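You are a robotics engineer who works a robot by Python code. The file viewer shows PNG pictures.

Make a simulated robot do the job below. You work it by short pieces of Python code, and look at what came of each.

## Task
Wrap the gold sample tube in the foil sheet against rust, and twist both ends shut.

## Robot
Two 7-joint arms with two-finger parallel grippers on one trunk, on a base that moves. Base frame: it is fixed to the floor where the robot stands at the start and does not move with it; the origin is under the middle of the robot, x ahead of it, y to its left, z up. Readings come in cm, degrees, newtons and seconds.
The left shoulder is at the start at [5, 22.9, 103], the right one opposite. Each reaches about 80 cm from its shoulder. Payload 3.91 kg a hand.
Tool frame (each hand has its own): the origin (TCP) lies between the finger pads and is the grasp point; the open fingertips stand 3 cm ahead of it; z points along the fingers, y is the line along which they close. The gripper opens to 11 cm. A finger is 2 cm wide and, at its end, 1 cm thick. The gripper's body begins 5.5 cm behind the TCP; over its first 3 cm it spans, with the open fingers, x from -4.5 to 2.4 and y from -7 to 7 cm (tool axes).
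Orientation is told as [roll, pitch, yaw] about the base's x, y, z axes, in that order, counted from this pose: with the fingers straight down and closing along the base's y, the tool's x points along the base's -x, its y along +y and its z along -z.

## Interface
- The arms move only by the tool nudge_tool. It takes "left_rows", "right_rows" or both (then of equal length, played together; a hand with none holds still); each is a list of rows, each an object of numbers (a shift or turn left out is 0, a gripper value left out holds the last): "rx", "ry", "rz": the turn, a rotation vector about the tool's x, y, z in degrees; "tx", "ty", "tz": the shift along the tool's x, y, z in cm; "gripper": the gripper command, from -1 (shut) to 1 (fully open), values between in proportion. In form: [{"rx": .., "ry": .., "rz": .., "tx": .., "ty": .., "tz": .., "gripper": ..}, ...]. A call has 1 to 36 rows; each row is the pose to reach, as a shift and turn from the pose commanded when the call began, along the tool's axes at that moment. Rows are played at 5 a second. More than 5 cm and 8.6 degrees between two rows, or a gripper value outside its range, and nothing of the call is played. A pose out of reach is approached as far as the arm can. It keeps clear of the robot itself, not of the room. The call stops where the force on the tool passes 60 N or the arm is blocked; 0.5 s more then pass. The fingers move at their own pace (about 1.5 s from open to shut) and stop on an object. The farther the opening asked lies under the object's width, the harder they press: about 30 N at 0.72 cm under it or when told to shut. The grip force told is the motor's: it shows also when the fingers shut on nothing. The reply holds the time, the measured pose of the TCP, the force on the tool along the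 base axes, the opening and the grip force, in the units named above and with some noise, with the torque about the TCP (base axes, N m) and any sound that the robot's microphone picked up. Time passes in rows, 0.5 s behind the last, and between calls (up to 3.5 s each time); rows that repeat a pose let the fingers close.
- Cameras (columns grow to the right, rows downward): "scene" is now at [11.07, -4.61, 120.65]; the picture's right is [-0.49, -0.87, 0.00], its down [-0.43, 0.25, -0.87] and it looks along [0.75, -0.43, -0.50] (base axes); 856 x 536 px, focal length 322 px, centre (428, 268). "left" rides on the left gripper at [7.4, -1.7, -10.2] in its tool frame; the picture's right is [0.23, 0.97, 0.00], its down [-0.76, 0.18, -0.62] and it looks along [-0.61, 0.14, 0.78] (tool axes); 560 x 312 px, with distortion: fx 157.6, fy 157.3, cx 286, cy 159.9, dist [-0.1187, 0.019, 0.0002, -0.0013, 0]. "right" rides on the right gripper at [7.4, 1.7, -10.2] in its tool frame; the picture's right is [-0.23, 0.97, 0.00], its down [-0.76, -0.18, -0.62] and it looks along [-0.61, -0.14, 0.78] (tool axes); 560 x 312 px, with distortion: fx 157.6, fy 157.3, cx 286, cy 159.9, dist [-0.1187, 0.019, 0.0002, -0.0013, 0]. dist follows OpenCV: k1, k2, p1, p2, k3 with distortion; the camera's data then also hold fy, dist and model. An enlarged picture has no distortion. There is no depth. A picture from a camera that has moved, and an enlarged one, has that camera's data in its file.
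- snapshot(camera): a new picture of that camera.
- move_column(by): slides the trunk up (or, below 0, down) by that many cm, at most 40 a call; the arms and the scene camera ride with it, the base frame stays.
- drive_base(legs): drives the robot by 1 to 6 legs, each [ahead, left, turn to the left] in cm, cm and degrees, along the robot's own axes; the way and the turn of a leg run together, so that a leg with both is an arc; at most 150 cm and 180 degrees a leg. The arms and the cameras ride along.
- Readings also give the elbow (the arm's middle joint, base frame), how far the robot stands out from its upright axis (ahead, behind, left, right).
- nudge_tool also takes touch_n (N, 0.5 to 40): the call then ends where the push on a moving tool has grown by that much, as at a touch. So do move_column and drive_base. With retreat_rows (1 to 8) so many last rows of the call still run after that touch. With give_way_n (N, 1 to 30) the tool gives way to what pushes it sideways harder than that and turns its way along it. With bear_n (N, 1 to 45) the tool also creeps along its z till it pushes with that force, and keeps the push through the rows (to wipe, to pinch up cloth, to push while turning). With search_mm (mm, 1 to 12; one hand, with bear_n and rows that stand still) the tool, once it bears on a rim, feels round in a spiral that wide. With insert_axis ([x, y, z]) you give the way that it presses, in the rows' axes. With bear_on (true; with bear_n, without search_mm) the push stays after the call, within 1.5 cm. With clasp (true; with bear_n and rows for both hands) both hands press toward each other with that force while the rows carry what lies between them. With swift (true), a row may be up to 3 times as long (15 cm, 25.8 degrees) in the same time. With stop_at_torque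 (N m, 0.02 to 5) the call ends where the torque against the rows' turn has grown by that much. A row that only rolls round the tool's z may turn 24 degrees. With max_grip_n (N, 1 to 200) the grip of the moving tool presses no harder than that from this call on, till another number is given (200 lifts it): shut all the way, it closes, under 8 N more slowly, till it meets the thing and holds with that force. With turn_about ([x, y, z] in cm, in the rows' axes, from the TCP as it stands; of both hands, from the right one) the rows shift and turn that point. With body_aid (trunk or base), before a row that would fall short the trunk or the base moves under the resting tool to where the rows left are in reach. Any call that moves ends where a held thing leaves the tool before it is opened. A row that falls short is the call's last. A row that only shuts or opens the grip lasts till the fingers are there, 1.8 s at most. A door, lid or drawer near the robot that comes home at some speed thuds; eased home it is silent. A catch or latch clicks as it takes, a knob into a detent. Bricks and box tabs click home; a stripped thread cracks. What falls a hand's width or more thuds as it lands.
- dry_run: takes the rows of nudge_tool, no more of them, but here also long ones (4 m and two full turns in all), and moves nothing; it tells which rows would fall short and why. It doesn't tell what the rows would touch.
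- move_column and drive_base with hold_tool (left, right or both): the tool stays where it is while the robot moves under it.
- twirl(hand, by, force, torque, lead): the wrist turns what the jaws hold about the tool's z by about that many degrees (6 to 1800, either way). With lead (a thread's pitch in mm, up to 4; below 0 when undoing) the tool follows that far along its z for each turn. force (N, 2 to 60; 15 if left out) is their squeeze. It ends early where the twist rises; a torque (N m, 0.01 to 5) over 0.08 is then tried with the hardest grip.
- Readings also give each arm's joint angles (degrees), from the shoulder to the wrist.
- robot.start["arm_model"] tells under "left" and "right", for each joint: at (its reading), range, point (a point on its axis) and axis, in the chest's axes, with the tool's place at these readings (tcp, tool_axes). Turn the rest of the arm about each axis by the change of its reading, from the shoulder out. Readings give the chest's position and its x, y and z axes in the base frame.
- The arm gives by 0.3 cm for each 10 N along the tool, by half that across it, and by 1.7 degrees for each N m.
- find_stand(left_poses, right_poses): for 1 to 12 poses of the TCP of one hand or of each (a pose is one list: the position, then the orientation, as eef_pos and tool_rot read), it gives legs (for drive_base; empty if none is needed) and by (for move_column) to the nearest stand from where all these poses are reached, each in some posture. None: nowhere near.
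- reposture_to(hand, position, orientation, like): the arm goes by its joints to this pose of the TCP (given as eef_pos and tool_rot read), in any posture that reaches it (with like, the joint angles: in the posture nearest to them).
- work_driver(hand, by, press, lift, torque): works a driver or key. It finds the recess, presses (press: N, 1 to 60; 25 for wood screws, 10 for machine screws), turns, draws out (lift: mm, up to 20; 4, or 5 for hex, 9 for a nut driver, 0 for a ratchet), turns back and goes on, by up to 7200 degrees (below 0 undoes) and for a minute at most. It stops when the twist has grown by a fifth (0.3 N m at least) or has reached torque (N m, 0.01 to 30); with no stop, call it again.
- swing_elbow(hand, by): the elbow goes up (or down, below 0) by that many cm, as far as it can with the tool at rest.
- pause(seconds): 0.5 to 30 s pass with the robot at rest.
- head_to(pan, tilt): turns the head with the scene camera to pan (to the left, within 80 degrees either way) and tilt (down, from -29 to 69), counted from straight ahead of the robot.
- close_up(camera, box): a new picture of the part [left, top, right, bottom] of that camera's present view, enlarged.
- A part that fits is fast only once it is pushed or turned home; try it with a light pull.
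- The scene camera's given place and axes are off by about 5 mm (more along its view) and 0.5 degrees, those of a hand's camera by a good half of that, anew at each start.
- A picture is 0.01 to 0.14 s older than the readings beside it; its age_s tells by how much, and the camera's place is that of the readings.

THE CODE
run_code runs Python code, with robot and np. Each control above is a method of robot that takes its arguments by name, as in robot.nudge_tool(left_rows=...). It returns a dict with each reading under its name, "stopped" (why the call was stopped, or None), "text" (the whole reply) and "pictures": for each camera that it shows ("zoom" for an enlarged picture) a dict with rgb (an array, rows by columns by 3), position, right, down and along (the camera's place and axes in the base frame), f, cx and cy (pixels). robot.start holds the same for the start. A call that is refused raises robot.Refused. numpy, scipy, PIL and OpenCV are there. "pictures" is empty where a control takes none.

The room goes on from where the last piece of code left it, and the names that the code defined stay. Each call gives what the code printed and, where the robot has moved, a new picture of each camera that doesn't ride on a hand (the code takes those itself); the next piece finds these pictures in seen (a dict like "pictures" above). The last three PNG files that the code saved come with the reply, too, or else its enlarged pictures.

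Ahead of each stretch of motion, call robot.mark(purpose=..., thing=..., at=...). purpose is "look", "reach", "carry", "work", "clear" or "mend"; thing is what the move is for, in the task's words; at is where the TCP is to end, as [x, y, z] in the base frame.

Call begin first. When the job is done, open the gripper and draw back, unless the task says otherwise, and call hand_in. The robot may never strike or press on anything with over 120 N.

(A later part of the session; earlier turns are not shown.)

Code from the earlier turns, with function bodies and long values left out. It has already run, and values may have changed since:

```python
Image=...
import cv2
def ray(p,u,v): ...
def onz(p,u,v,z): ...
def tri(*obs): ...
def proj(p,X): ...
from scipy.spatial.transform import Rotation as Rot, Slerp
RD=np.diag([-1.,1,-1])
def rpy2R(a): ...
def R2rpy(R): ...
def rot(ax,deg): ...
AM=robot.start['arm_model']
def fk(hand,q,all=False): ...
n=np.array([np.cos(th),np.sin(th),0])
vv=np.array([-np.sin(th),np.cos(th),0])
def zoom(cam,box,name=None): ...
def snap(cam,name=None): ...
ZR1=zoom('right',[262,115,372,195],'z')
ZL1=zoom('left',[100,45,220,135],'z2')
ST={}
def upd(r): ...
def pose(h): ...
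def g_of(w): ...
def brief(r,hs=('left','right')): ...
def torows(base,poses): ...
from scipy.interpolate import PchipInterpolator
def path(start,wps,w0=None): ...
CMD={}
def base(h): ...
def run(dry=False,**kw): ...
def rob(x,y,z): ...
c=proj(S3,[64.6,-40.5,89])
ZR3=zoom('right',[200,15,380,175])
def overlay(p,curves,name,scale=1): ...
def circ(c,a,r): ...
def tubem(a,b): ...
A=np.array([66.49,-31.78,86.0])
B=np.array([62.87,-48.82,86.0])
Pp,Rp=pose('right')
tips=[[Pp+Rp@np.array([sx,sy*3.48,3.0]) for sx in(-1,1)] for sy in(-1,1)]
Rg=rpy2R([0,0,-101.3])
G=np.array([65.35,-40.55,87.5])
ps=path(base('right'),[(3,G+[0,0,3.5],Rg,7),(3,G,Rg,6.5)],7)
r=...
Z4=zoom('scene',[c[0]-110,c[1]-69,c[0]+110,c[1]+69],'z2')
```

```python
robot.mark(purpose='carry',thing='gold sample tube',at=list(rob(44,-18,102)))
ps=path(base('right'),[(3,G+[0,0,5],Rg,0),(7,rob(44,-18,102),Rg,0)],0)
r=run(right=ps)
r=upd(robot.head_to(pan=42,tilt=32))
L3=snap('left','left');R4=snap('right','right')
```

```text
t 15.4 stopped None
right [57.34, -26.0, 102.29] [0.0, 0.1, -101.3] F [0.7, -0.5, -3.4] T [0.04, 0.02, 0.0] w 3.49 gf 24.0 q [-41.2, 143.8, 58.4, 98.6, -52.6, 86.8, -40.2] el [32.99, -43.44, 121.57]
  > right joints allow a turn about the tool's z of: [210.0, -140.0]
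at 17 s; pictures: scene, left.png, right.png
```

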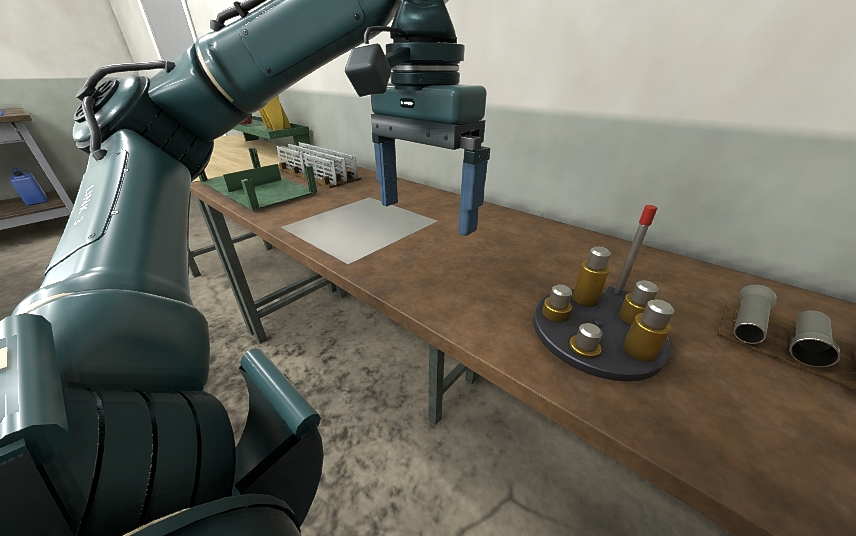

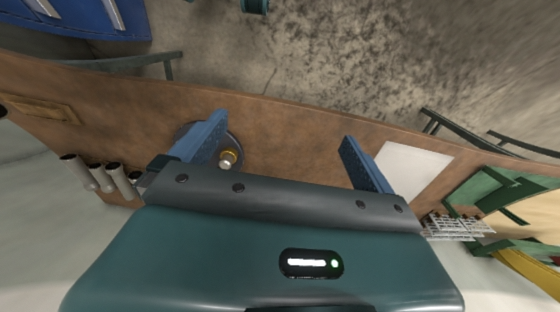

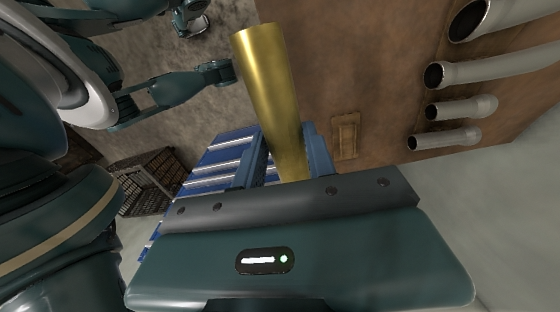

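```python
S4=snap('scene');Z5=zoom('scene',[190,130,450,292],'z')
H=82.2
def uv(X): return np.array([X@n-60,X@vv,X[2]])
F=[onz(S4,*q,H) for q in [(349,263),(282,227),(369,197),(438,221)]]
print([uv(f) for f in F],[np.linalg.norm(F[i]-F[i-1]) for i in range(4)])
a=onz(S4,255,211,H);print('tray',uv(a),uv(onz(S4,316,195,H)),uv(onz(S4,205,184,H)))
print([proj(S4,a+[0,0,h]) for h in (5,10,15)])
print(S4['position'],ST['trunk travel left (down, up)'],ST['chest position'],ST['robot x, y, heading'])
```

```text
[array([ 3.7, 65.2, 82.2]), array([ 3.34, 95.46, 82.2 ]), array([35.57, 96.27, 82.2 ]), array([35.52, 65.09, 82.2 ])] [np.float64(31.824656853116256), np.float64(30.26088540541339), np.float64(32.24398853016), np.float64(31.180923517822492)]
tray [  3.7  113.14  82.2 ] [ 24.6  111.93  82.2 ] [  3.39 155.31  82.2 ]
[array([250.34, 195.54]), array([245.42, 179.23]), array([240.21, 162.  ])]
[ 29.41   4.35 120.28] [-25.0, 25.3] [18.49, 0.19, 103.0] [18.25, 0.66, -11.6]
at 17 s; pictures: z.png
```

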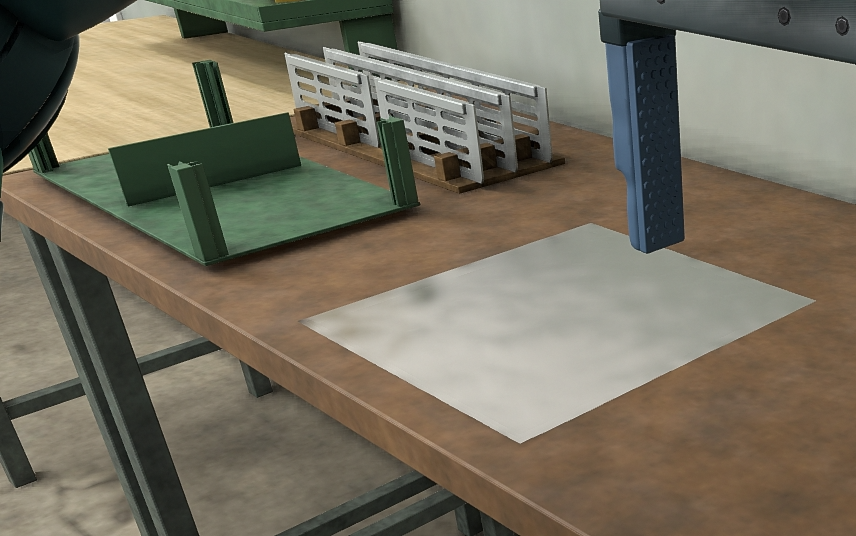

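```python
robot.mark(purpose='carry',thing='gold sample tube',at=list(n*74+vv*60+np.array([0,0,102])))
r=upd(robot.drive_base(legs=[[11.2,74.5,0.8]]));CMD.clear()
r=upd(robot.head_to(pan=0,tilt=46));brief(r);print(r['robot x, y, heading'],r['chest position'])
S5=snap('scene');L4=snap('left','left');R5=snap('right','right')
```

```text
t 25.3 stopped None
left [83.99, 91.71, 108.12] [0.0, -0.1, -10.7] F [0.1, 0.5, 0.5] T [0.01, -0.03, 0.02] w 11.0 gf 0.0 q [133.7, 62.8, -96.7, 106.7, 119.9, -114.4, 49.3] el [69.12, 114.06, 114.06]
right [82.74, 43.08, 102.35] [-0.2, 0.1, -100.2] F [0.8, 0.4, -2.5] T [0.02, 0.01, -0.01] w 3.52 gf 24.0 q [-41.3, 143.8, 58.4, 98.5, -52.5, 86.7, -40.3] el [58.77, 25.19, 121.71]
[43.8, 68.53, -10.7] [43.53, 68.62, 102.86]
at 25 s; pictures: scene, left.png, right.png
```

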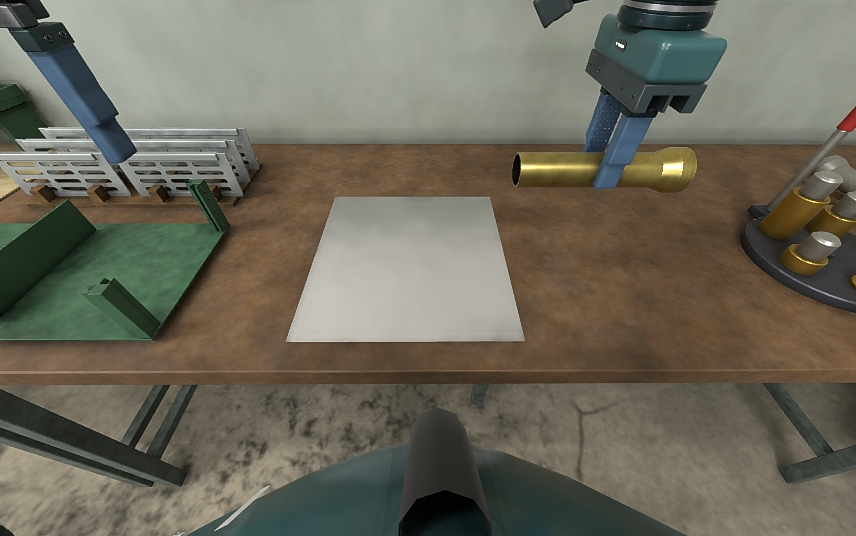

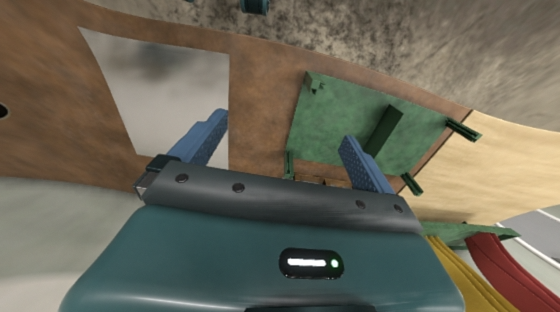

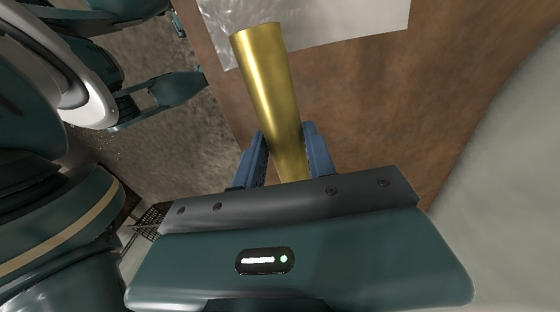

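```python
Z6=zoom('scene',[270,180,540,360],'z')
ZL4=zoom('left',[60,15,250,170],'z2')
ZR5=zoom('right',[190,0,430,110],'z3')
print('near right',tri((S5,524.5,341),(L4,78,27),(R5,225,71)))
print('near left',tri((S5,286.5,341.5),(L4,230,54)))
print('far right',tri((S5,490,196.7),(L4,136,154),(R5,408,28)))
for H in(82.2,82.6):
    F=[onz(S5,*q,H) for q in [(524.5,341),(286.5,341.5),(335,196.7),(490,196.7)]]
    print([uv(f) for f in F],[np.linalg.norm(F[i]-F[i-1]) for i in range(4)])
    F=[onz(L4,*q,H) for q in [(78,27),(230,54),(136,154)]];print([uv(f) for f in F])
    F=[onz(R5,*q,H) for q in [(225,71),(408,28)]];print([uv(f) for f in F])
```

```text
near right (array([73.86, 50.45, 81.85]), [0.14, 0.24, 0.29])
near left (array([78.82, 80.32, 82.41]), [0.28, 0.28])
far right (array([105.03,  45.05,  82.5 ]), [0.33, 0.32, 0.25])
[array([ 2.95, 63.36, 82.2 ]), array([ 2.78, 93.66, 82.2 ]), array([35.41, 94.16, 82.2 ]), array([35.51, 63.5 , 82.2 ])] [np.float64(32.56025849048165), np.float64(30.30322104258062), np.float64(32.637965361668854), np.float64(30.6597361226371)]
[array([ 2.82, 63.69, 82.2 ]), array([ 2.16, 93.77, 82.2 ]), array([34.59, 63.95, 82.2 ])]
[array([ 3.47, 63.6 , 82.2 ]), array([35.09, 64.13, 82.2 ])]
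[array([ 2.71, 63.5 , 82.6 ]), array([ 2.54, 93.46, 82.6 ]), array([34.81, 93.95, 82.6 ]), array([34.9 , 63.63, 82.6 ])] [np.float64(32.197672093037546), np.float64(29.965768692440538), np.float64(32.274513631583474), np.float64(30.3183136713828)]
[array([ 2.77, 64.14, 82.6 ]), array([ 2.11, 93.89, 82.6 ]), array([34.19, 64.39, 82.6 ])]
[array([ 3.62, 63.62, 82.6 ]), array([34.83, 64.14, 82.6 ])]
at 25 s; pictures: z.png, z2.png, z3.png
```

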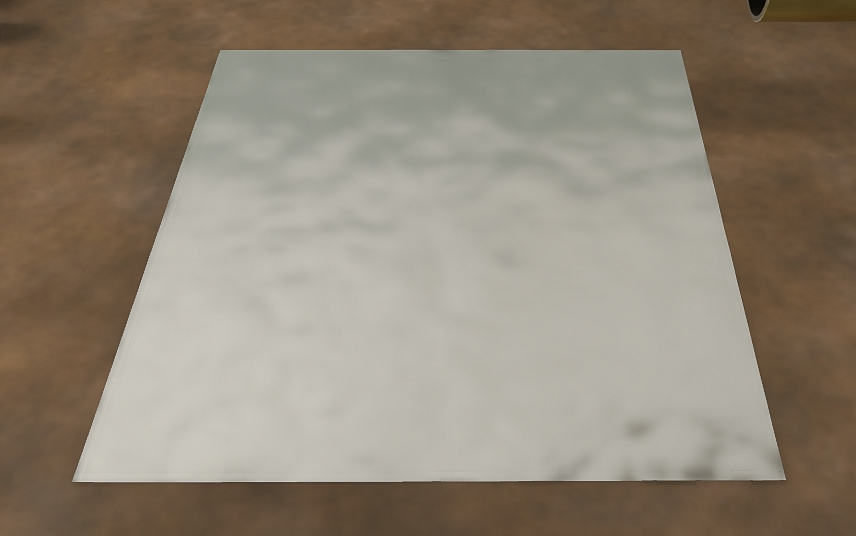

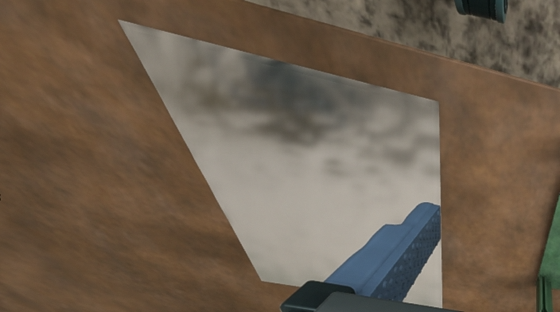

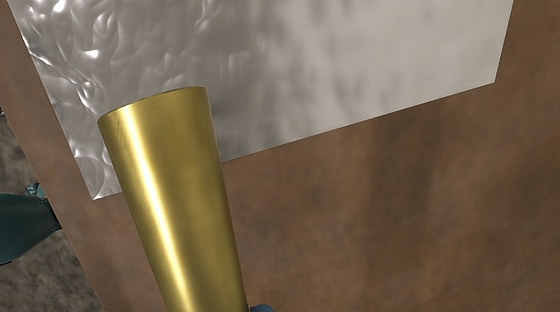

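```python
H=82.3
def W(a,b,z): return n*(60+a)+vv*(78.8+b)+np.array([0,0,z])
def ab(X): return np.array([X@n-60,X@vv-78.8,X[2]])
RW=rot([0,0,1],-10.8)
def RR(yaw=-90,pitch=0,roll=0):
    "pitch>0: hand body leans away from the robot; roll>0: body leans to the right"
    return RW@rot([0,1,0],pitch)@rot([1,0,0],roll)@rot([0,0,1],yaw)@RD
Pp,Rp=pose('right')
Z7=zoom('scene',[500,110,720,230])
e=tri((Z7,*proj(Z7,onz(S5,517,170,100))),(ZR5,151,101));print(Rp.T@(e[0]-Pp),e[1])
A=Pp+Rp@np.array([8.7,0,2.0]);B=Pp+Rp@np.array([-8.4,0,2.0])
tips=[[Pp+Rp@np.array([sx,sy*1.75,3.0]) for sx in(-1,1)] for sy in(-1,1)]
overlay(Z7,tubem(A,B)+tips,'z');overlay(ZR5,tubem(A,B),'z2')
pr=path(base('right'),[(8,W(19,0.1,90.5),RR(-90,0,-1.5),0),(3,W(19,0.1,87.6),RR(-90,0,-1.5),0)],0)
pl=path(base('left'),[(11,W(5.5,19,98),RR(-90),4.0)],11)
run(dry=True,right=pr,left=pl)
```

```text
[8.43 0.03 1.93] [0.25, 0.25]
right hand would fall short: row 2, 3, 4, 5, 6, 7, 8, 9, 10, 11 (row 2: joint 1, 2 at its end (1 is at the shoulder); short by 4.0 cm and 0.0 degrees; another posture of the arm reaches the last pose; with body_aid the robot looks for a place from which the rows are in reach)
at 25 s; pictures: scene, z.png, z2.png
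```

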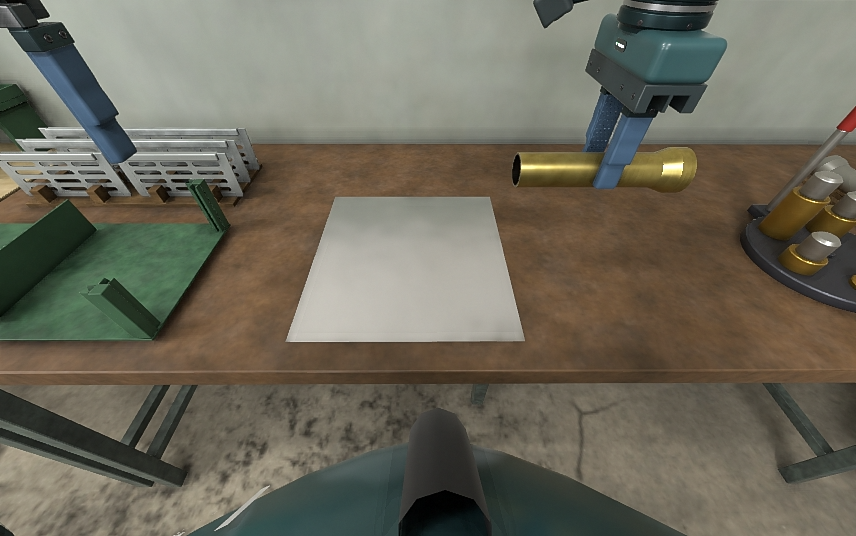

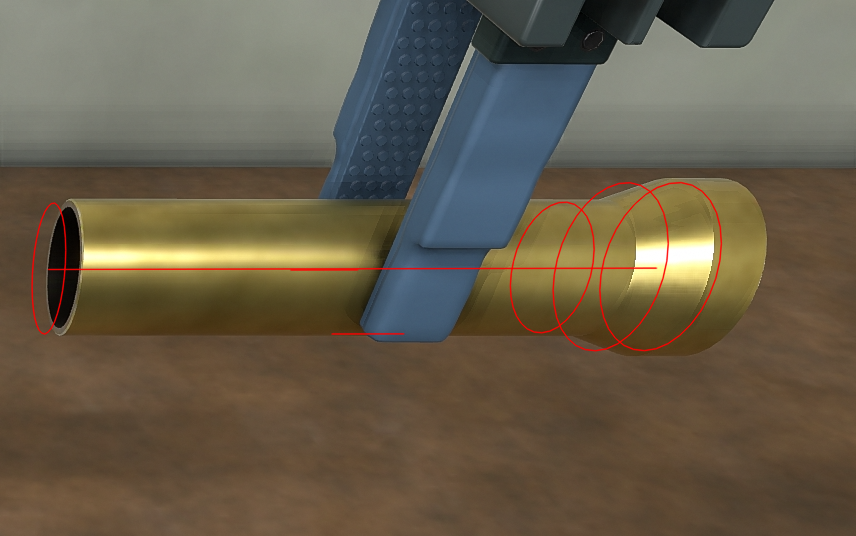

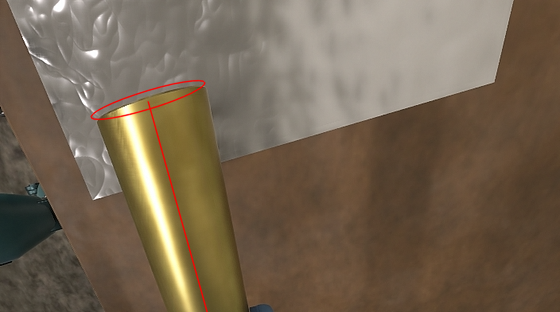

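```python
from scipy.optimize import least_squares
def chest():
    return np.array(ST['chest position'],float),np.array(ST['chest axes'],float).T
def rmat(a,t):
    K=np.array([[0,-a[2],a[1]],[a[2],0,-a[0]],[-a[1],a[0],0]]);return np.eye(3)+np.sin(t)*K+(1-np.cos(t))*K@K
_M={h:(np.array(AM[h]['point'],float),np.array([np.array(a)/np.linalg.norm(a) for a in AM[h]['axis']]),np.array(AM[h]['at']),np.array(AM[h]['tcp']),np.array(AM[h]['tool_axes']).T,np.array(AM[h]['range'])) for h in AM}
def fk2(h,q):
    Pt,Ax,at,tcp,TA,_=_M[h];R=np.eye(3);t=np.zeros(3);pts=np.zeros((7,3));axs=np.zeros((7,3))
    for i in range(7):
        pts[i]=R@Pt[i]+t;axs[i]=R@Ax[i];Ri=rmat(Ax[i],np.radians(q[i]-at[i]));t=R@(Pt[i]-Ri@Pt[i])+t;R=R@Ri
    return R@tcp+t,R@TA,pts,axs
def ik(h,P,R,q0,dz=0,it=60,center=0.0):
    c,C=chest();Pl=C.T@(np.array(P)-c-[0,0,dz]);Rl=C.T@R;rg=_M[h][5];q=np.array(q0,float)
    mid=rg.mean(1);hw=(rg[:,1]-rg[:,0])/2
    for k in range(it):
        p,Rc,pts,axs=fk2(h,q)
        e=np.r_[(Pl-p)/30,Rot.from_matrix(Rl@Rc.T).as_rotvec()]
        J=np.vstack([np.cross(axs,p-pts).T/30,axs.T])
        Ji=J.T@np.linalg.inv(J@J.T+1e-4*np.eye(6));dq=Ji@e
        if center and k<it-6:
            x=(q-mid)/hw;g=-x**7/hw*100
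            dq+=(np.eye(7)-Ji@J)@np.clip(g*center,-.2,.2)
        s=np.abs(dq).max();dq*=min(1,.4/max(s,1e-9))
        q=np.clip(q+np.degrees(dq),rg[:,0],rg[:,1])
        if not center and np.linalg.norm(e)<1e-4:break
    p,Rc,pts,axs=fk2(h,q);err=np.linalg.norm(np.r_[Pl-p,30*Rot.from_matrix(Rl@Rc.T).as_rotvec()])
    return q,err,min((q-rg[:,0]).min(),(rg[:,1]-q).min()),pts[3]+[0,0,c[2]+dz]
def sols(h,P,R,dz=0,N=40):
    rg=_M[h][5];out=[];rs=np.random.RandomState(0)
    for i in range(N):
        q,e,m,el=ik(h,P,R,rs.uniform(rg[:,0],rg[:,1])*.8,dz,it=70,center=.5)
        if e<.3 and not any(np.abs(q-o[0]).max()<20 for o in out): out.append((q,m,el))
    return sorted(out,key=lambda o:-o[1])
np.set_printoptions(precision=1,suppress=True,linewidth=160)
for dz in (0,10):
  for nm,P,R in [('place',W(19,0,86.3),RR(-90)),('pinch',W(5.5,-9.5,85.3),RR(-90)),('foldend',W(22,-9.5,86),RR(-90,10))]:
    print(nm,dz)
    for o in sols('right',P,R,dz): print('  ',o[0],round(o[1]),o[2])
```

```text
place 0
   [ 101.1    4.7 -101.6   73.5  -76.3   83.1  -23.1] 28 [ 35.6 -23.5 108.4]
   [ 102.1    4.5 -103.2   73.5  105.2  -82.   156.6] 15 [ 35.5 -23.4 108.9]
   [ 87.5   5.1 -81.7  73.5  85.2 -97.1 158. ] 14 [ 36.  -23.7 101.8]
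pinch 0
   [ 104.5   28.1 -102.3  118.1  -81.1   79.4   -2.1] 26 [ 32.5 -35.8 109.5]
foldend 0
   [ 101.4   13.5 -106.4   67.   -66.6   88.4  -39.7] 27 [ 35.1 -28.3 108.4]
   [ 100.7   13.7 -105.1   67.   112.3  -89.1  140.6] 26 [ 35.1 -28.3 108. ]
place 10
   [ 86.5   4.5 -99.3  71.7 -90.3  79.8 -22.4] 28 [ 36.  -23.4 110.6]
   [ 79.    5.  -88.   71.7  79.2 -87.5 156.9] 15 [ 35.5 -23.6 107. ]
pinch 10
   [  86.5   27.8 -102.9  115.8  -99.3   78.4   -0.6] 28 [ 33.3 -35.6 110.7]
foldend 10
   [  87.7   13.1 -102.4   64.8  -78.6   83.6  -39.7] 31 [ 35.6 -28.  111.2]
   [ 85.   13.6 -97.6  64.8  97.1 -86.3 140.7] 29 [ 35.5 -28.3 109.9]
   [  68.    11.2  -66.4   64.8   69.8 -103.5  138.8] 12 [ 33.8 -27.1 102.1]
   [  57.9    4.5  -45.5   64.8   48.3 -114.2  132. ] 1 [ 32.  -23.9  97.6]
at 25 s; pictures: none, as the robot has not moved
```

```python
def toW(p,h=None):
    c,C=chest();return ab(C@p+c)
q0=np.array(ST['right_joint angles'])
qt,e,m,el=ik('right',W(19,0.1,98),RR(-90,0,-1.5),[101,5,-101,73,-76,83,-23],center=.3);print(qt,e,m,el)
for t in np.linspace(0,1,9):
    p,R,pts,_=fk2('right',q0+(qt-q0)*t);print(toW(p),R[:,2],toW(pts[3]))
for dz in (0,):
  for nm,P,R in [('pinch',W(5.5,9.5,85.3),RR(-90)),('foldend',W(22,9.5,86),RR(-90,10)),('foldend',W(22,9.5,86),RR(-90,0))]:
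    print(nm,dz)
    for o in sols('left',P,R,dz): print('  ',o[0],round(o[1]),o[2])
run(dry=True,left=pl)
```

```text
[ 116.8    1.1 -104.8   65.6  -60.6   90.5  -29.2] 4.827046307487783e-14 24.138477550956633 [ 32.9 -21.6 116.4]
[ 13.3 -20.9 102.2] [-0.  0. -1.] [ -7.1 -43.  121.7]
[ 13.7 -37.2 106.5] [ 0.1  0.1 -1. ] [-16.5 -50.5 120.1]
[ 10.9 -48.3 103.9] [ 0.3  0.3 -0.9] [-22.8 -55.4 113. ]
[ 11.  -50.5  96.5] [ 0.3  0.6 -0.8] [-23.1 -57.1 103.5]
[ 15.4 -43.3  90.5] [ 0.2  0.8 -0.6] [-17.4 -55.4  96. ]
[ 20.1 -29.9  89.6] [-0.   0.8 -0.6] [ -8.2 -50.6  93.8]
[ 21.3 -15.5  92.3] [-0.2  0.7 -0.7] [  0.4 -43.2  98. ]
[19.7 -4.8 95.2] [-0.3  0.4 -0.9] [  4.7 -34.3 106.7]
[19.   0.1 98. ] [ 0. -0. -1.] [  2.9 -24.8 116.4]
pinch 0
   [ 103.    41.1 -101.3  123.7   96.7  -82.4   -8.9] 20 [ 29.1  41.8 108. ]
   [ 110.1   39.6 -109.1  123.7  -80.2   76.7  170.2] 2 [ 28.8  41.2 110.9]
foldend 0
   [ 104.    22.3 -110.3   72.8  -65.7   87.   135.8] 28 [ 33.7  32.9 109.3]
   [ 100.1   23.4 -103.4   72.8  109.   -90.7  -42.8] 24 [ 33.9  33.4 107.5]
foldend 0
   [ 99.2  28.  -99.9  83.2  98.8 -85.5 -36. ] 30 [ 33.   35.7 107.1]
   [ 103.5   27.2 -106.4   83.2  -76.8   81.6  143.2] 29 [ 32.8  35.4 108.9]
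every row is in reach
at 25 s; pictures: scene
```

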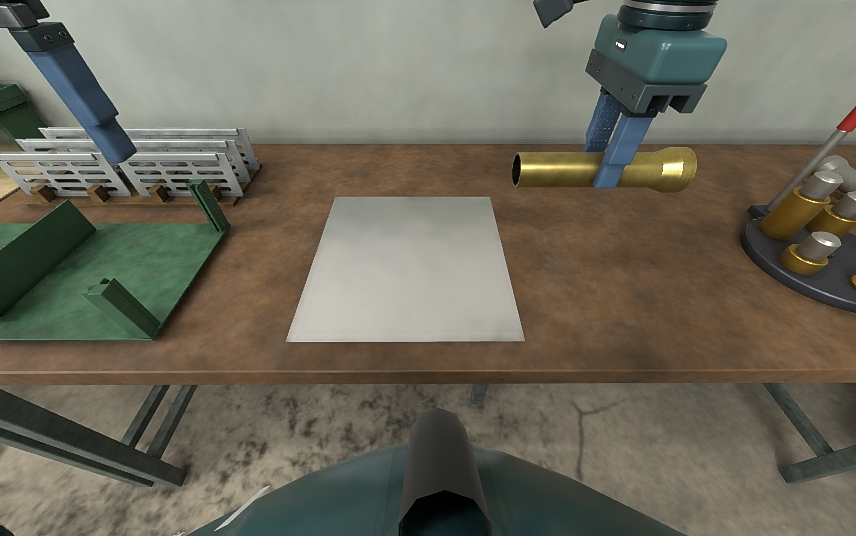

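```python
qt,e,m,el=ik('right',W(17,-2,103),RR(-90,0,-1.5),[110,5,-101,73,-66,87,-23],center=.1);print(qt,e,m,el)
robot.mark(purpose='carry',thing='gold sample tube',at=list(W(19,0.1,86.3)))
try:
    r=upd(robot.reposture_to(hand='right',position=[float(v) for v in W(17,-2,103)],orientation=[float(v) for v in R2rpy(RR(-90,0,-1.5))],like=[float(v) for v in qt]));CMD.clear();brief(r)
except robot.Refused as ex: print(ex)
R6=snap('right','right')
```

```text
[ 123.4    5.1 -104.1   69.6  -56.1   93.8  -28.9] 3.7670482389597165e-14 21.161884504860694 [ 31.2 -23.7 119.5]
it found no way there; nothing moved
at 25 s; pictures: scene, right.png
```

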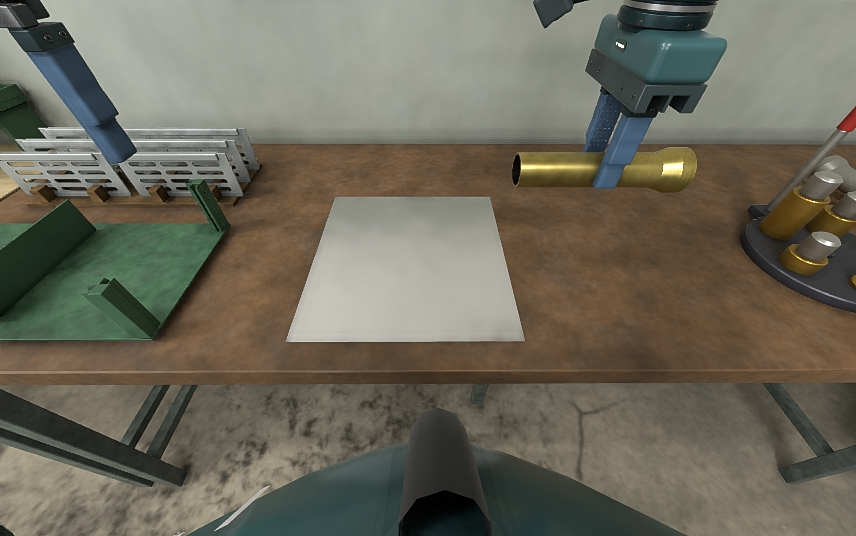

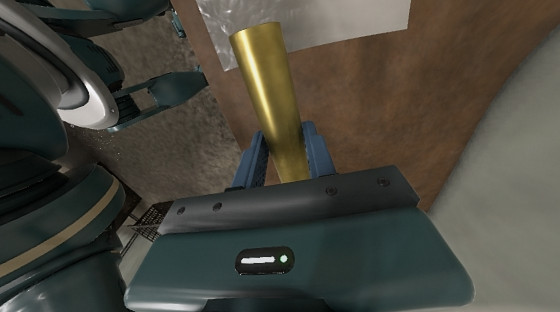

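```python
def jpath(h,q0,q1,N=25):
    P=np.array([toW(fk2(h,q0+(q1-q0)*t)[0]) for t in np.linspace(0,1,N)])
    a,b=P[0],P[-1];d=b-a;t=np.clip((P-a)@d/max(d@d,1e-6),0,1)
    return np.linalg.norm(P-a-t[:,None]*d,axis=1).max(),min(a[2],b[2])-P[:,2].min(),P[:,1].min(),P[:,2].min()
res=[]
for a_ in (0,8,15):
  for b_ in (-10,-20,-30,-40):
    for z_ in (94,100,106):
      for seed in ([110,25,-101,90,-66,87,-23],[140,45,-121,95,-52,87,-40],[90,40,-90,95,-90,87,-23],[165,45,-140,95,-40,100,-40]):
        q,e,m,el=ik('right',W(a_,b_,z_),RR(-90),seed)
        if e<.1: res.append((jpath('right',q0,q),a_,b_,z_,q,m))
res.sort(key=lambda r:max(r[0][0]/20,r[0][1]/5))
for r_ in res[:20]: print(np.array(r_[0]),r_[1:4],r_[4],round(r_[5]))
```

```text
[ 10.4   1.6 -50.2 100.6] (0, -40, 106) [ 170.    75.1 -133.8  114.9  -59.1  114.   -50.9] 0
[ 10.8   1.5 -49.4  98.5] (0, -40, 100) [130.6  84.7 -98.1 122.5 -68.2 114.7 -47.6] 0
[ 11.9   2.6 -50.7  97.4] (0, -40, 100) [ 159.4   83.3 -128.7  122.4  -67.   111.6  -49. ] 3
[ 12.2   3.  -50.9  97. ] (0, -40, 100) [ 170.    82.  -140.3  122.4  -66.3  109.8  -49.8] 0
[ 12.9   2.4 -51.   97.6] (8, -40, 100) [108.1  73.1 -80.6 107.5 -76.1 113.6 -52.2] 1
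[ 13.5   3.2 -51.6  96.8] (8, -40, 100) [ 125.4   73.  -101.   107.5  -73.   108.6  -53.7] 6
[ 13.6   2.2 -51.7  99.9] (8, -40, 106) [ 132.6   68.1 -100.9  100.4  -68.4  115.   -54.3] 0
[ 13.7   0.  -48.8  94. ] (0, -40, 94) [103.3  89.5 -81.2 127.9 -75.9 107.2 -49.3] 8
[ 13.4   3.6 -51.6  98.6] (8, -40, 106) [ 152.    64.7 -126.   100.4  -62.8  107.2  -58.2] 8
[ 14.6   0.  -44.5 102.2] (0, -30, 106) [123.2  65.3 -80.4 120.7 -55.  115.  -25.2] 0
[ 14.6   0.8 -51.2  93.2] (8, -40, 94) [101.8  76.8 -84.  112.4 -80.6 105.  -52.9] 10
[ 14.8   1.2 -44.1  98.8] (0, -30, 100) [110.6  69.6 -76.3 128.6 -62.5 110.3 -24.9] 5
[ 14.8   0.3 -50.2  93.7] (0, -40, 94) [ 125.    89.5 -103.   127.9  -75.8  107.   -49.4] 8
[ 15.    2.9 -51.8  91.1] (8, -40, 94) [ 154.8   68.7 -147.   112.4  -70.    88.2  -57.3] 0
[ 15.1   0.  -45.  102.2] (0, -30, 106) [134.   65.5 -92.9 120.7 -53.7 111.4 -28.1] 4
[ 15.4   1.4 -51.9  92.6] (8, -40, 94) [ 120.3   76.5 -105.   112.4  -78.   100.7  -53.7] 14
[ 15.6   2.3 -52.1  91.7] (8, -40, 94) [ 144.2   72.9 -133.2  112.4  -73.5   93.5  -55.6] 14
[ 15.7   1.3 -44.9  98.7] (0, -30, 100) [129.1  69.9 -97.  128.6 -60.5 104.5 -28.2] 11
[ 15.7   0.6 -45.5 101.6] (0, -30, 106) [ 170.    57.4 -136.3  120.7  -46.4   96.5  -40.8] 0
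[ 15.8   0.2 -45.6 101.9] (0, -30, 106) [ 158.    62.2 -121.2  120.7  -49.8  102.4  -35.5] 12
at 25 s; pictures: none, as the robot has not moved
```

```python
res=[]
for a_ in (0,4,8,12):
  for b_ in (-14,-18,-22,-26):
    for z_ in (100,104,108):
      for seed in ([120,45,-91,100,-66,97,-23],[140,45,-111,100,-52,97,-30],[165,45,-130,100,-40,100,-40]):
        q,e,m,el=ik('right',W(a_,b_,z_),RR(-90),seed)
        if e<.1 and m>4:
            j=jpath('right',q0,q)
            if j[0]<19.2 and j[1]<4.3: res.append((j,a_,b_,z_,q,m))
res.sort(key=lambda r:np.linalg.norm(np.array(r[1:4])-[19,0,92]))
for r_ in res[:12]: print(np.array(r_[0]),r_[1:4],r_[4],round(r_[5]))
```

```text
[ 19.1   2.  -45.1 100.2] (4, -26, 104) [ 159.7   48.2 -133.1  116.8  -47.    87.8  -39.4] 10
[ 18.3   1.1 -43.5  98.9] (0, -26, 100) [122.8  62.7 -90.  129.2 -59.4 102.5 -20. ] 13
[ 18.9   0.9 -44.1  99.1] (0, -26, 100) [ 143.2   60.7 -113.1  129.2  -55.8   93.9  -25.5] 15
[ 19.    0.7 -44.   99.3] (0, -26, 100) [ 162.3   53.5 -135.6  129.2  -49.9   83.6  -33.2] 8
[ 17.9   0.6 -43.6 101.5] (0, -26, 104) [126.7  60.3 -87.6 124.1 -54.6 106.9 -20.3] 8
[ 18.4   0.7 -44.1 101.5] (0, -26, 104) [ 146.5   58.7 -110.4  124.1  -50.8   98.6  -26.7] 16
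[ 18.6   0.7 -44.1 101.4] (0, -26, 104) [ 165.    52.1 -132.8  124.1  -45.1   89.2  -35.3] 5
[ 18.7   0.  -44.4 102.2] (0, -26, 108) [ 149.3   56.2 -108.3  118.1  -46.8  103.4  -28. ] 12
at 25 s; pictures: none, as the robot has not moved
```

```python
qt,e,m,el=ik('right',W(0,-26,102),RR(-90),[135,61,-101,127,-55,100,-23]);print(qt,e,m,jpath('right',q0,qt))
try:
    r=upd(robot.reposture_to(hand='right',position=[float(v) for v in W(0,-26,102)],orientation=[float(v) for v in R2rpy(RR(-90))],like=[float(v) for v in qt]));CMD.clear();brief(r)
    pr=path(base('right'),[(10,W(19,0.3,91),RR(-90,0,-1.5),0),(3,W(19,0.3,87.8),RR(-90,0,-1.5),0)],0)
    pl=path(base('left'),[(13,W(5.5,19,98),RR(-90),4.0)],11)
    run(dry=True,right=pr,left=pl)
except robot.Refused as ex: print(ex)
R6=snap('right','right')
```

```text
[ 135.4   61.1 -100.8  126.7  -55.1  100.4  -23.1] 5.35031423069538e-07 14.639462637240754 (np.float64(18.358179598545412), np.float64(1.672422846822954), np.float64(-43.83322373948924), np.float64(100.32714415141317))
it found no way there; nothing moved
at 25 s; pictures: scene, right.png
```

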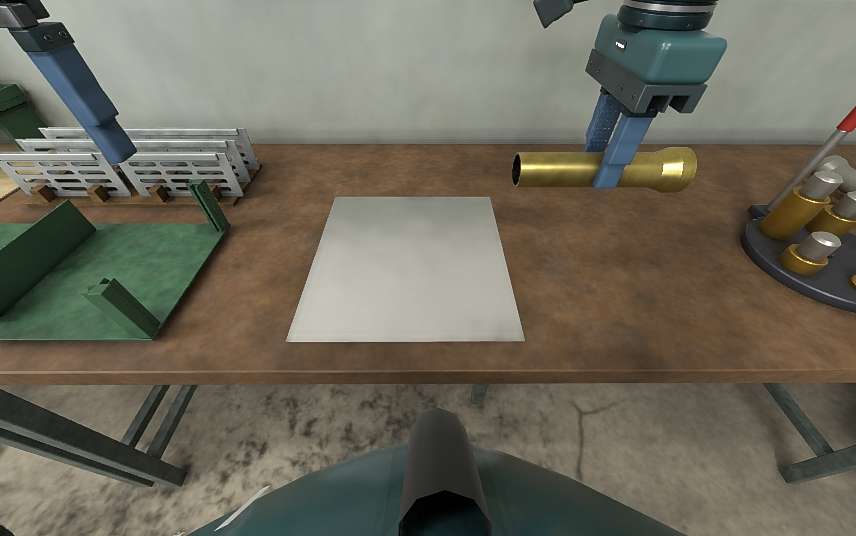

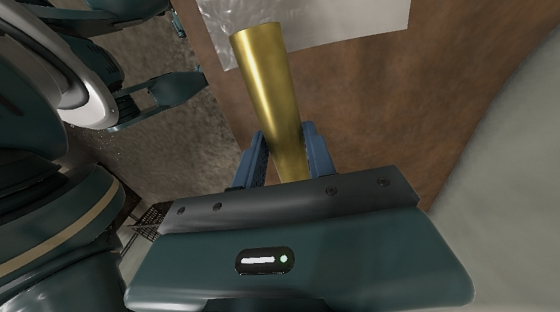

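```python
cands=[((0,-30,104),[130,66,-93,124,-56,108,-28]),((4,-33,102),[130,68,-98,118,-62,106,-35]),((0,-35,101),[125,76,-95,125,-64,108,-36]),((6,-39,100),[125,75,-99,110,-72,108,-52]),((0,-40,99),[130,85,-100,123,-68,112,-48])]
for p_,seed in cands:
    qt,e,m,el=ik('right',W(*p_),RR(-90),seed);print(p_,qt,round(e,2),round(m),np.array(jpath('right',q0,qt)))
    try:
        r=upd(robot.reposture_to(hand='right',position=[float(v) for v in W(*p_)],orientation=[float(v) for v in R2rpy(RR(-90))],like=[float(v) for v in qt]));CMD.clear();brief(r);break
    except robot.Refused as ex: print(ex)
```

```text
(0, -30, 104) [131.1  67.1 -92.6 123.5 -55.9 109.5 -27.8] 0.0 5 [ 15.    0.8 -44.8 101.4]
it found no way there; nothing moved
(4, -33, 102) [129.5  68.7 -98.8 117.8 -63.6 107.9 -37.7] 0.0 7 [ 14.7   3.  -47.4  99. ]
it found no way there; nothing moved
(0, -35, 101) [127.5  77.3 -93.4 125.2 -62.9 111.7 -37. ] 0.0 3 [ 12.4   1.7 -46.7  99.3]
it found no way there; nothing moved
(6, -39, 100) [125.4  75.  -99.1 112.3 -71.5 109.6 -50.1] 0.0 5 [ 12.9   2.7 -50.5  97.3]
it found no way there; nothing moved
(0, -40, 99) [130.5  85.6 -99.7 123.5 -69.4 113.4 -47.9] 0.0 2 [ 11.5   1.3 -49.5  97.7]
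t 31.1 stopped None
left [83.99, 91.72, 108.13] [0.0, -0.1, -10.7] F [-0.5, -0.6, -0.6] T [0.02, -0.02, 0.01] w 11.0 gf 0.1 q [133.7, 63.0, -96.9, 107.0, 119.8, -114.2, 49.3] el [69.07, 114.12, 113.92]
right [66.3, 26.83, 99.04] [-0.1, -0.2, -100.8] F [0.1, 0.8, -2.7] T [0.0, -0.01, 0.0] w 3.52 gf 24.3 q [120.1, 85.8, -89.5, 123.8, -70.2, 113.8, -47.7] el [42.19, 14.09, 105.64]
at 31 s; pictures: scene
```

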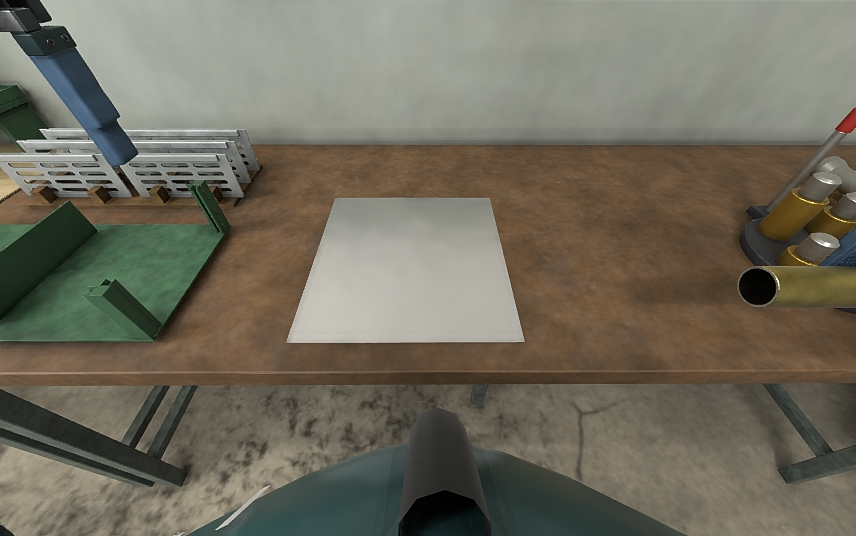

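```python
pr=path(base('right'),[(12,W(19,0.3,91.5),RR(-90,0,-1.5),0),(3,W(19,0.3,88.0),RR(-90,0,-1.5),0)],0)
pl=path(base('left'),[(15,W(5.5,20,98),RR(-90),4.0)],11)
d=run(dry=True,right=pr,left=pl)
if 'every row' in d['text']:
    r=run(right=pr,left=pl)
R6=snap('right','right');L6=snap('left','left')
```

```text
every row is in reach
Traceback (most recent call last):
  File "code26", line 5, in <module>
    r=run(right=pr,left=pl)
  File "code9", line 43, in run
    r=upd(robot.nudge_tool(**args,**kw))
          ~~~~~~~~~~~~~~~~^^^^^^^^^^^^^
Refused: row 1 steps farther than a row can; nothing moved
at 31 s; pictures: scene
```

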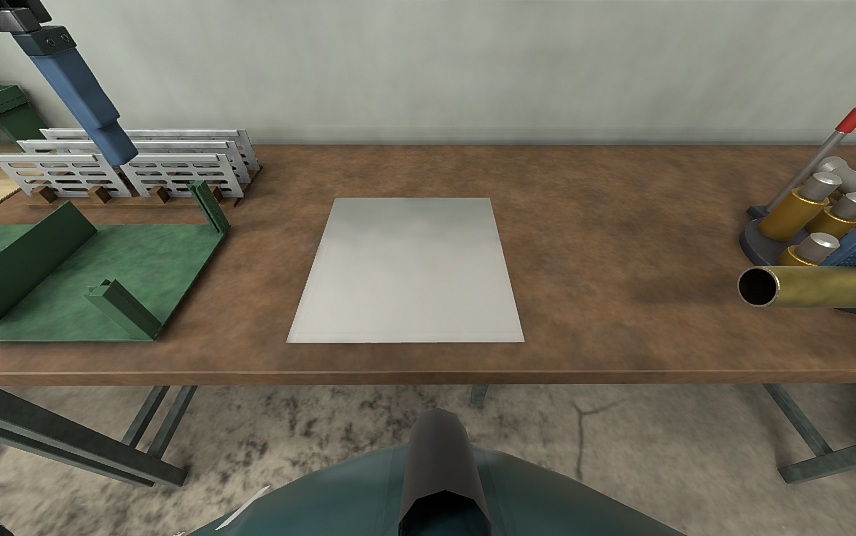

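```python
from scipy.interpolate import CubicHermiteSpline
def path(start,wps,w0=None):
    ts=np.cumsum([0]+[w[0] for w in wps]);Ps=np.array([start[0]]+[np.array(w[1],float) for w in wps]);Rs=[start[1]]+[w[2] for w in wps]
    Q=Ps@RW
    D=PchipInterpolator(ts,Q).derivative()(ts)
    D[0]=.5*(Q[1]-Q[0])/(ts[1]-ts[0]);D[-1]=.4*(Q[-1]-Q[-2])/(ts[-1]-ts[-2])
    f=CubicHermiteSpline(ts,Q,D);sl=Slerp(ts,Rot.from_matrix(np.array(Rs)))
    out=[];ws=[w0]+[w[3] for w in wps]
    for t in range(1,ts[-1]+1):
        i=np.searchsorted(ts,t);a,b=ws[i-1],ws[i]
        w=b if (a is None or b is None) else a+(b-a)*(t-ts[i-1])/(ts[i]-ts[i-1])
        out.append((RW@f(t),sl(t).as_matrix(),w))
    P=np.array([start[0]]+[o[0] for o in out]);Rr=[start[1]]+[o[1] for o in out]
    ms=np.linalg.norm(np.diff(P,axis=0),axis=1).max();mr=max(np.degrees(Rot.from_matrix(Rr[i].T@Rr[i+1]).magnitude()) for i in range(len(out)))
    if ms>5 or mr>8.6: print('STEP',ms,mr)
    return out
pr=path(base('right'),[(14,W(19,0.3,91.5),RR(-90,0,-1.5),0),(3,W(19,0.3,88.0),RR(-90,0,-1.5),0)],0)
pl=path(base('left'),[(17,W(5.5,20,98),RR(-90),4.0)],11)
r=run(right=pr,left=pl)
R6=snap('right','right');L6=snap('left','left')
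```

```text
t 35.0 stopped None
left [82.91, 84.96, 97.98] [0.2, 0.1, -101.0] F [-0.3, -0.6, -0.1] T [0.0, 0.0, 0.02] w 3.97 gf 0.1 q [117.2, 59.4, -92.8, 120.6, 112.5, -100.4, -27.4] el [72.66, 112.41, 111.01]
right [92.44, 62.86, 87.98] [0.0, -1.3, -101.0] F [0.2, 0.2, -3.1] T [0.0, -0.04, 0.0] w 3.52 gf 24.1 q [102.8, 3.3, -101.1, 71.8, -75.0, 85.6, -23.2] el [74.11, 39.48, 109.44]
  > left joints allow a turn about the tool's z of: [150.0, -200.0]
  > right joints allow a turn about the tool's z of: [210.0, -150.0]
at 35 s; pictures: scene, right.png, left.png
```

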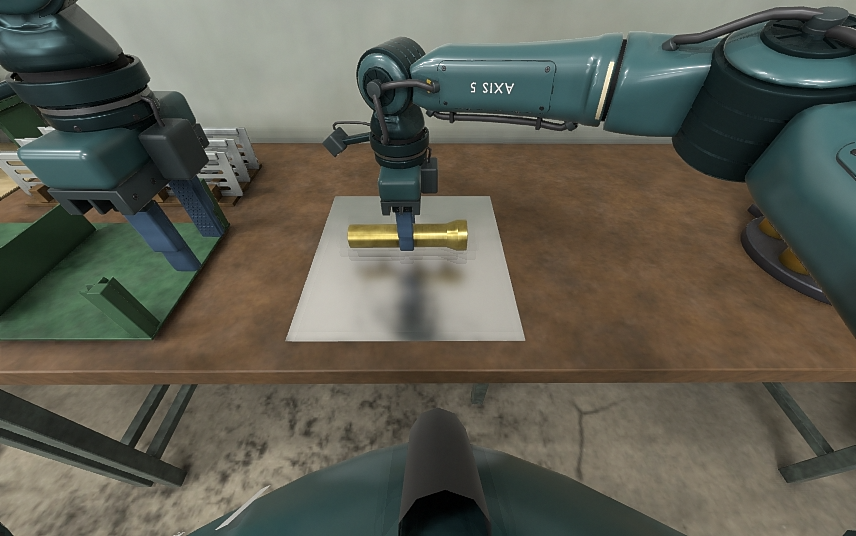

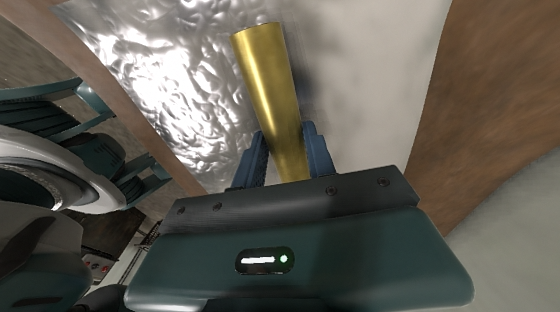

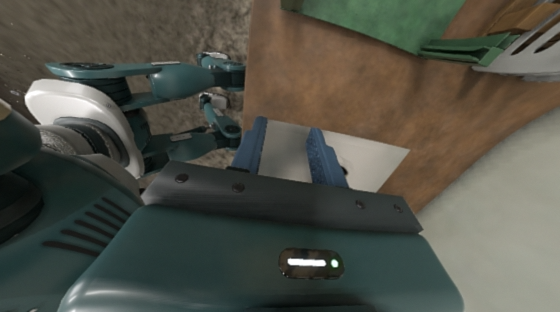

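```python
S6=snap('scene');Z8=zoom('scene',[290,180,530,330],'z')
print([ab(onz(S6,*q,H)) for q in [(524.5,341),(286.5,341),(335,196),(490,196)]])
print(ab(onz(S6,347.5,236,85.8)),ab(onz(S6,467.5,236,86.2)),ab(onz(S6,406,250,85)),ab(pose('right')[0]))
print([ab(onz(R6,*q,H)) for q in [(55,4),(140,136),(450,5),(415,170)]])
print([ab(onz(L6,*q,H)) for q in [(410,150),(377,192),(267,119)]])
```

```text
[array([  2.8, -15.4,  82.3]), array([ 2.7, 14.8, 82.3]), array([35.3, 15.3, 82.3]), array([ 35.4, -15.3,  82.3])]
[19.1  9.3 85.8] [18.6 -9.1 86.2] [16.8  0.2 85. ] [19.   0.3 88. ]
[array([ 4.3, 14.6, 82.3]), array([ 1. ,  3.4, 82.3]), array([34.2,  7.8, 82.3]), array([ 36.3, -11.3,  82.3])]
[array([33.9, 16. , 82.3]), array([34.4,  2.1, 82.3]), array([ 3. , 15.5, 82.3])]
at 35 s; pictures: z.png
```

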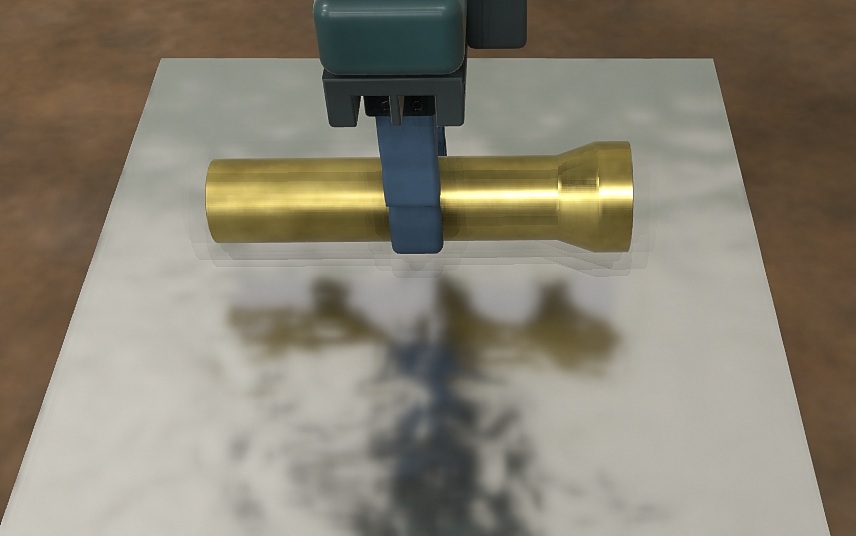

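```python
Rp_=RR(-90,0,-1.5)
ps=[(W(19,0.3,z),Rp_,0) for z in np.arange(87.6,85.3,-0.3)]
r=run(right=ps,touch_n=3.5)
print(ab(pose('right')[0]))
```

```text
t 37.0 stopped stopped in row 8 (right hand): the force on the tool changed by as much as was asked; the commanded pose now lies on the row's line, as far along as the tool got
right [92.4, 62.99, 86.53] [-0.1, -1.4, -101.0] F [-0.2, 0.8, -2.5] T [0.01, 0.01, -0.03] w 3.52 gf 24.1 q [101.4, 3.0, -102.0, 71.7, -76.1, 84.4, -23.0] el [73.93, 39.91, 108.21]
  > right joints allow a turn about the tool's z of: [200.0, -150.0]
  > stopped in row 8 (right hand): the force on the tool changed by as much as was asked; the commanded pose now lies on the row's line, as far along as the tool got
[19.   0.4 86.5]
at 37 s; pictures: scene
```

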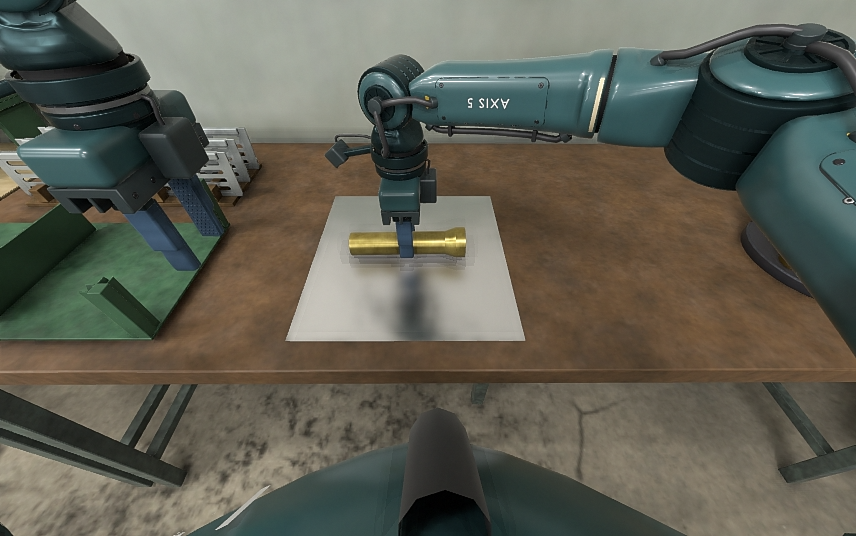

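```python
robot.mark(purpose='clear',thing='gold sample tube',at=list(W(19,0.3,91)))
P0=W(19,0.35,86.35)
pr=[(P0,Rp_,0),(P0,Rp_,4.2),(P0,Rp_,5.5),(P0,Rp_,5.5)]
r=run(right=pr)
robot.mark(purpose='reach',thing='near edge of the foil sheet',at=list(W(6.2,-9.5,85.3)))
pr=path(base('right'),[(3,W(18.8,0.3,91),RR(-90),5.5),(6,W(7.5,-9,90.5),RR(-90),4.2),(3,W(6.2,-9.5,87.3),RR(-90),4.0)],5.5)
pl=path(base('left'),[(5,W(6,17,95),RR(-90),4.0),(7,W(6.2,9.5,87.3),RR(-90),4.0)],4.0)
d=run(dry=True,right=pr,left=pl)
if 'every row' in d['text']:
    r=run(right=pr,left=pl)
R7=snap('right','right');L7=snap('left','left')
```

```text
t 38.3 stopped None
right [92.49, 62.83, 86.21] [0.0, -1.5, -100.5] F [-0.3, 0.1, 0.3] T [-0.02, 0.01, 0.04] w 5.51 gf 0.0 q [101.2, 3.2, -102.1, 71.8, -76.3, 84.2, -23.5] el [74.16, 39.8, 108.51]
  > right joints allow a turn about the tool's z of: [200.0, -150.0]
every row is in reach
t 41.3 stopped None
left [81.72, 74.36, 87.26] [-0.2, 0.0, -100.8] F [0.0, -0.2, -0.7] T [-0.04, -0.01, 0.0] w 3.97 gf 0.1 q [104.9, 40.8, -99.5, 121.4, 99.8, -84.5, -11.0] el [79.97, 104.0, 109.01]
right [78.05, 55.6, 87.06] [0.3, 0.0, -100.4] F [0.4, -0.3, -0.7] T [0.0, 0.02, -0.01] w 4.0 gf 0.1 q [107.0, 28.2, -101.7, 116.7, -78.3, 80.3, -4.2] el [68.05, 27.55, 110.45]
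  > left joints allow a turn about the tool's z of: [160.0, -200.0]
  > right joints allow a turn about the tool's z of: [210.0, -170.0]
at 41 s; pictures: scene, right.png, left.png
```

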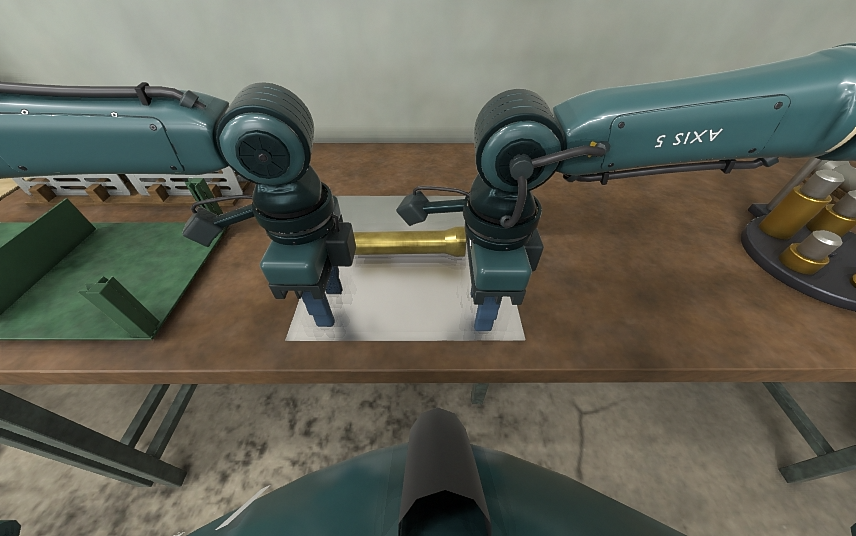

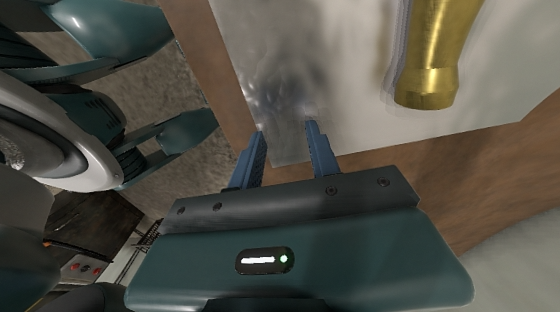

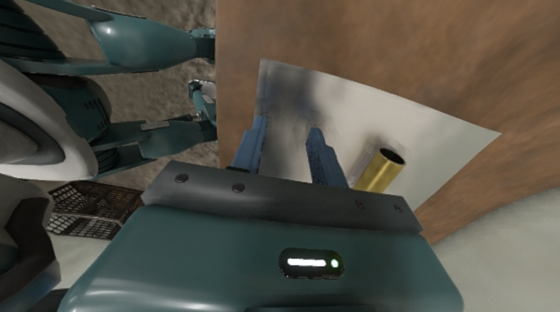

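```python
print([ab(onz(R7,*q,H)) for q in [(275,166),(254,118),(212,10)]])
print([ab(onz(L7,*q,H)) for q in [(261,59),(255,112),(501,132)]])
print('tube',ab(onz(R7,424,97,84.6)),ab(onz(L7,393,155,84.1)))
```

```text
[array([  3.6, -14.4,  82.3]), array([ 3.2, -7.8, 82.3]), array([ 3. ,  1.4, 82.3])]
[array([ 2.9, 15.2, 82.3]), array([ 3. , 10.3, 82.3]), array([33.7, 15.9, 82.3])]
tube [18.6 -8.  84.6] [18.8  9.8 84.1]
at 41 s; pictures: none, as the robot has not moved
```

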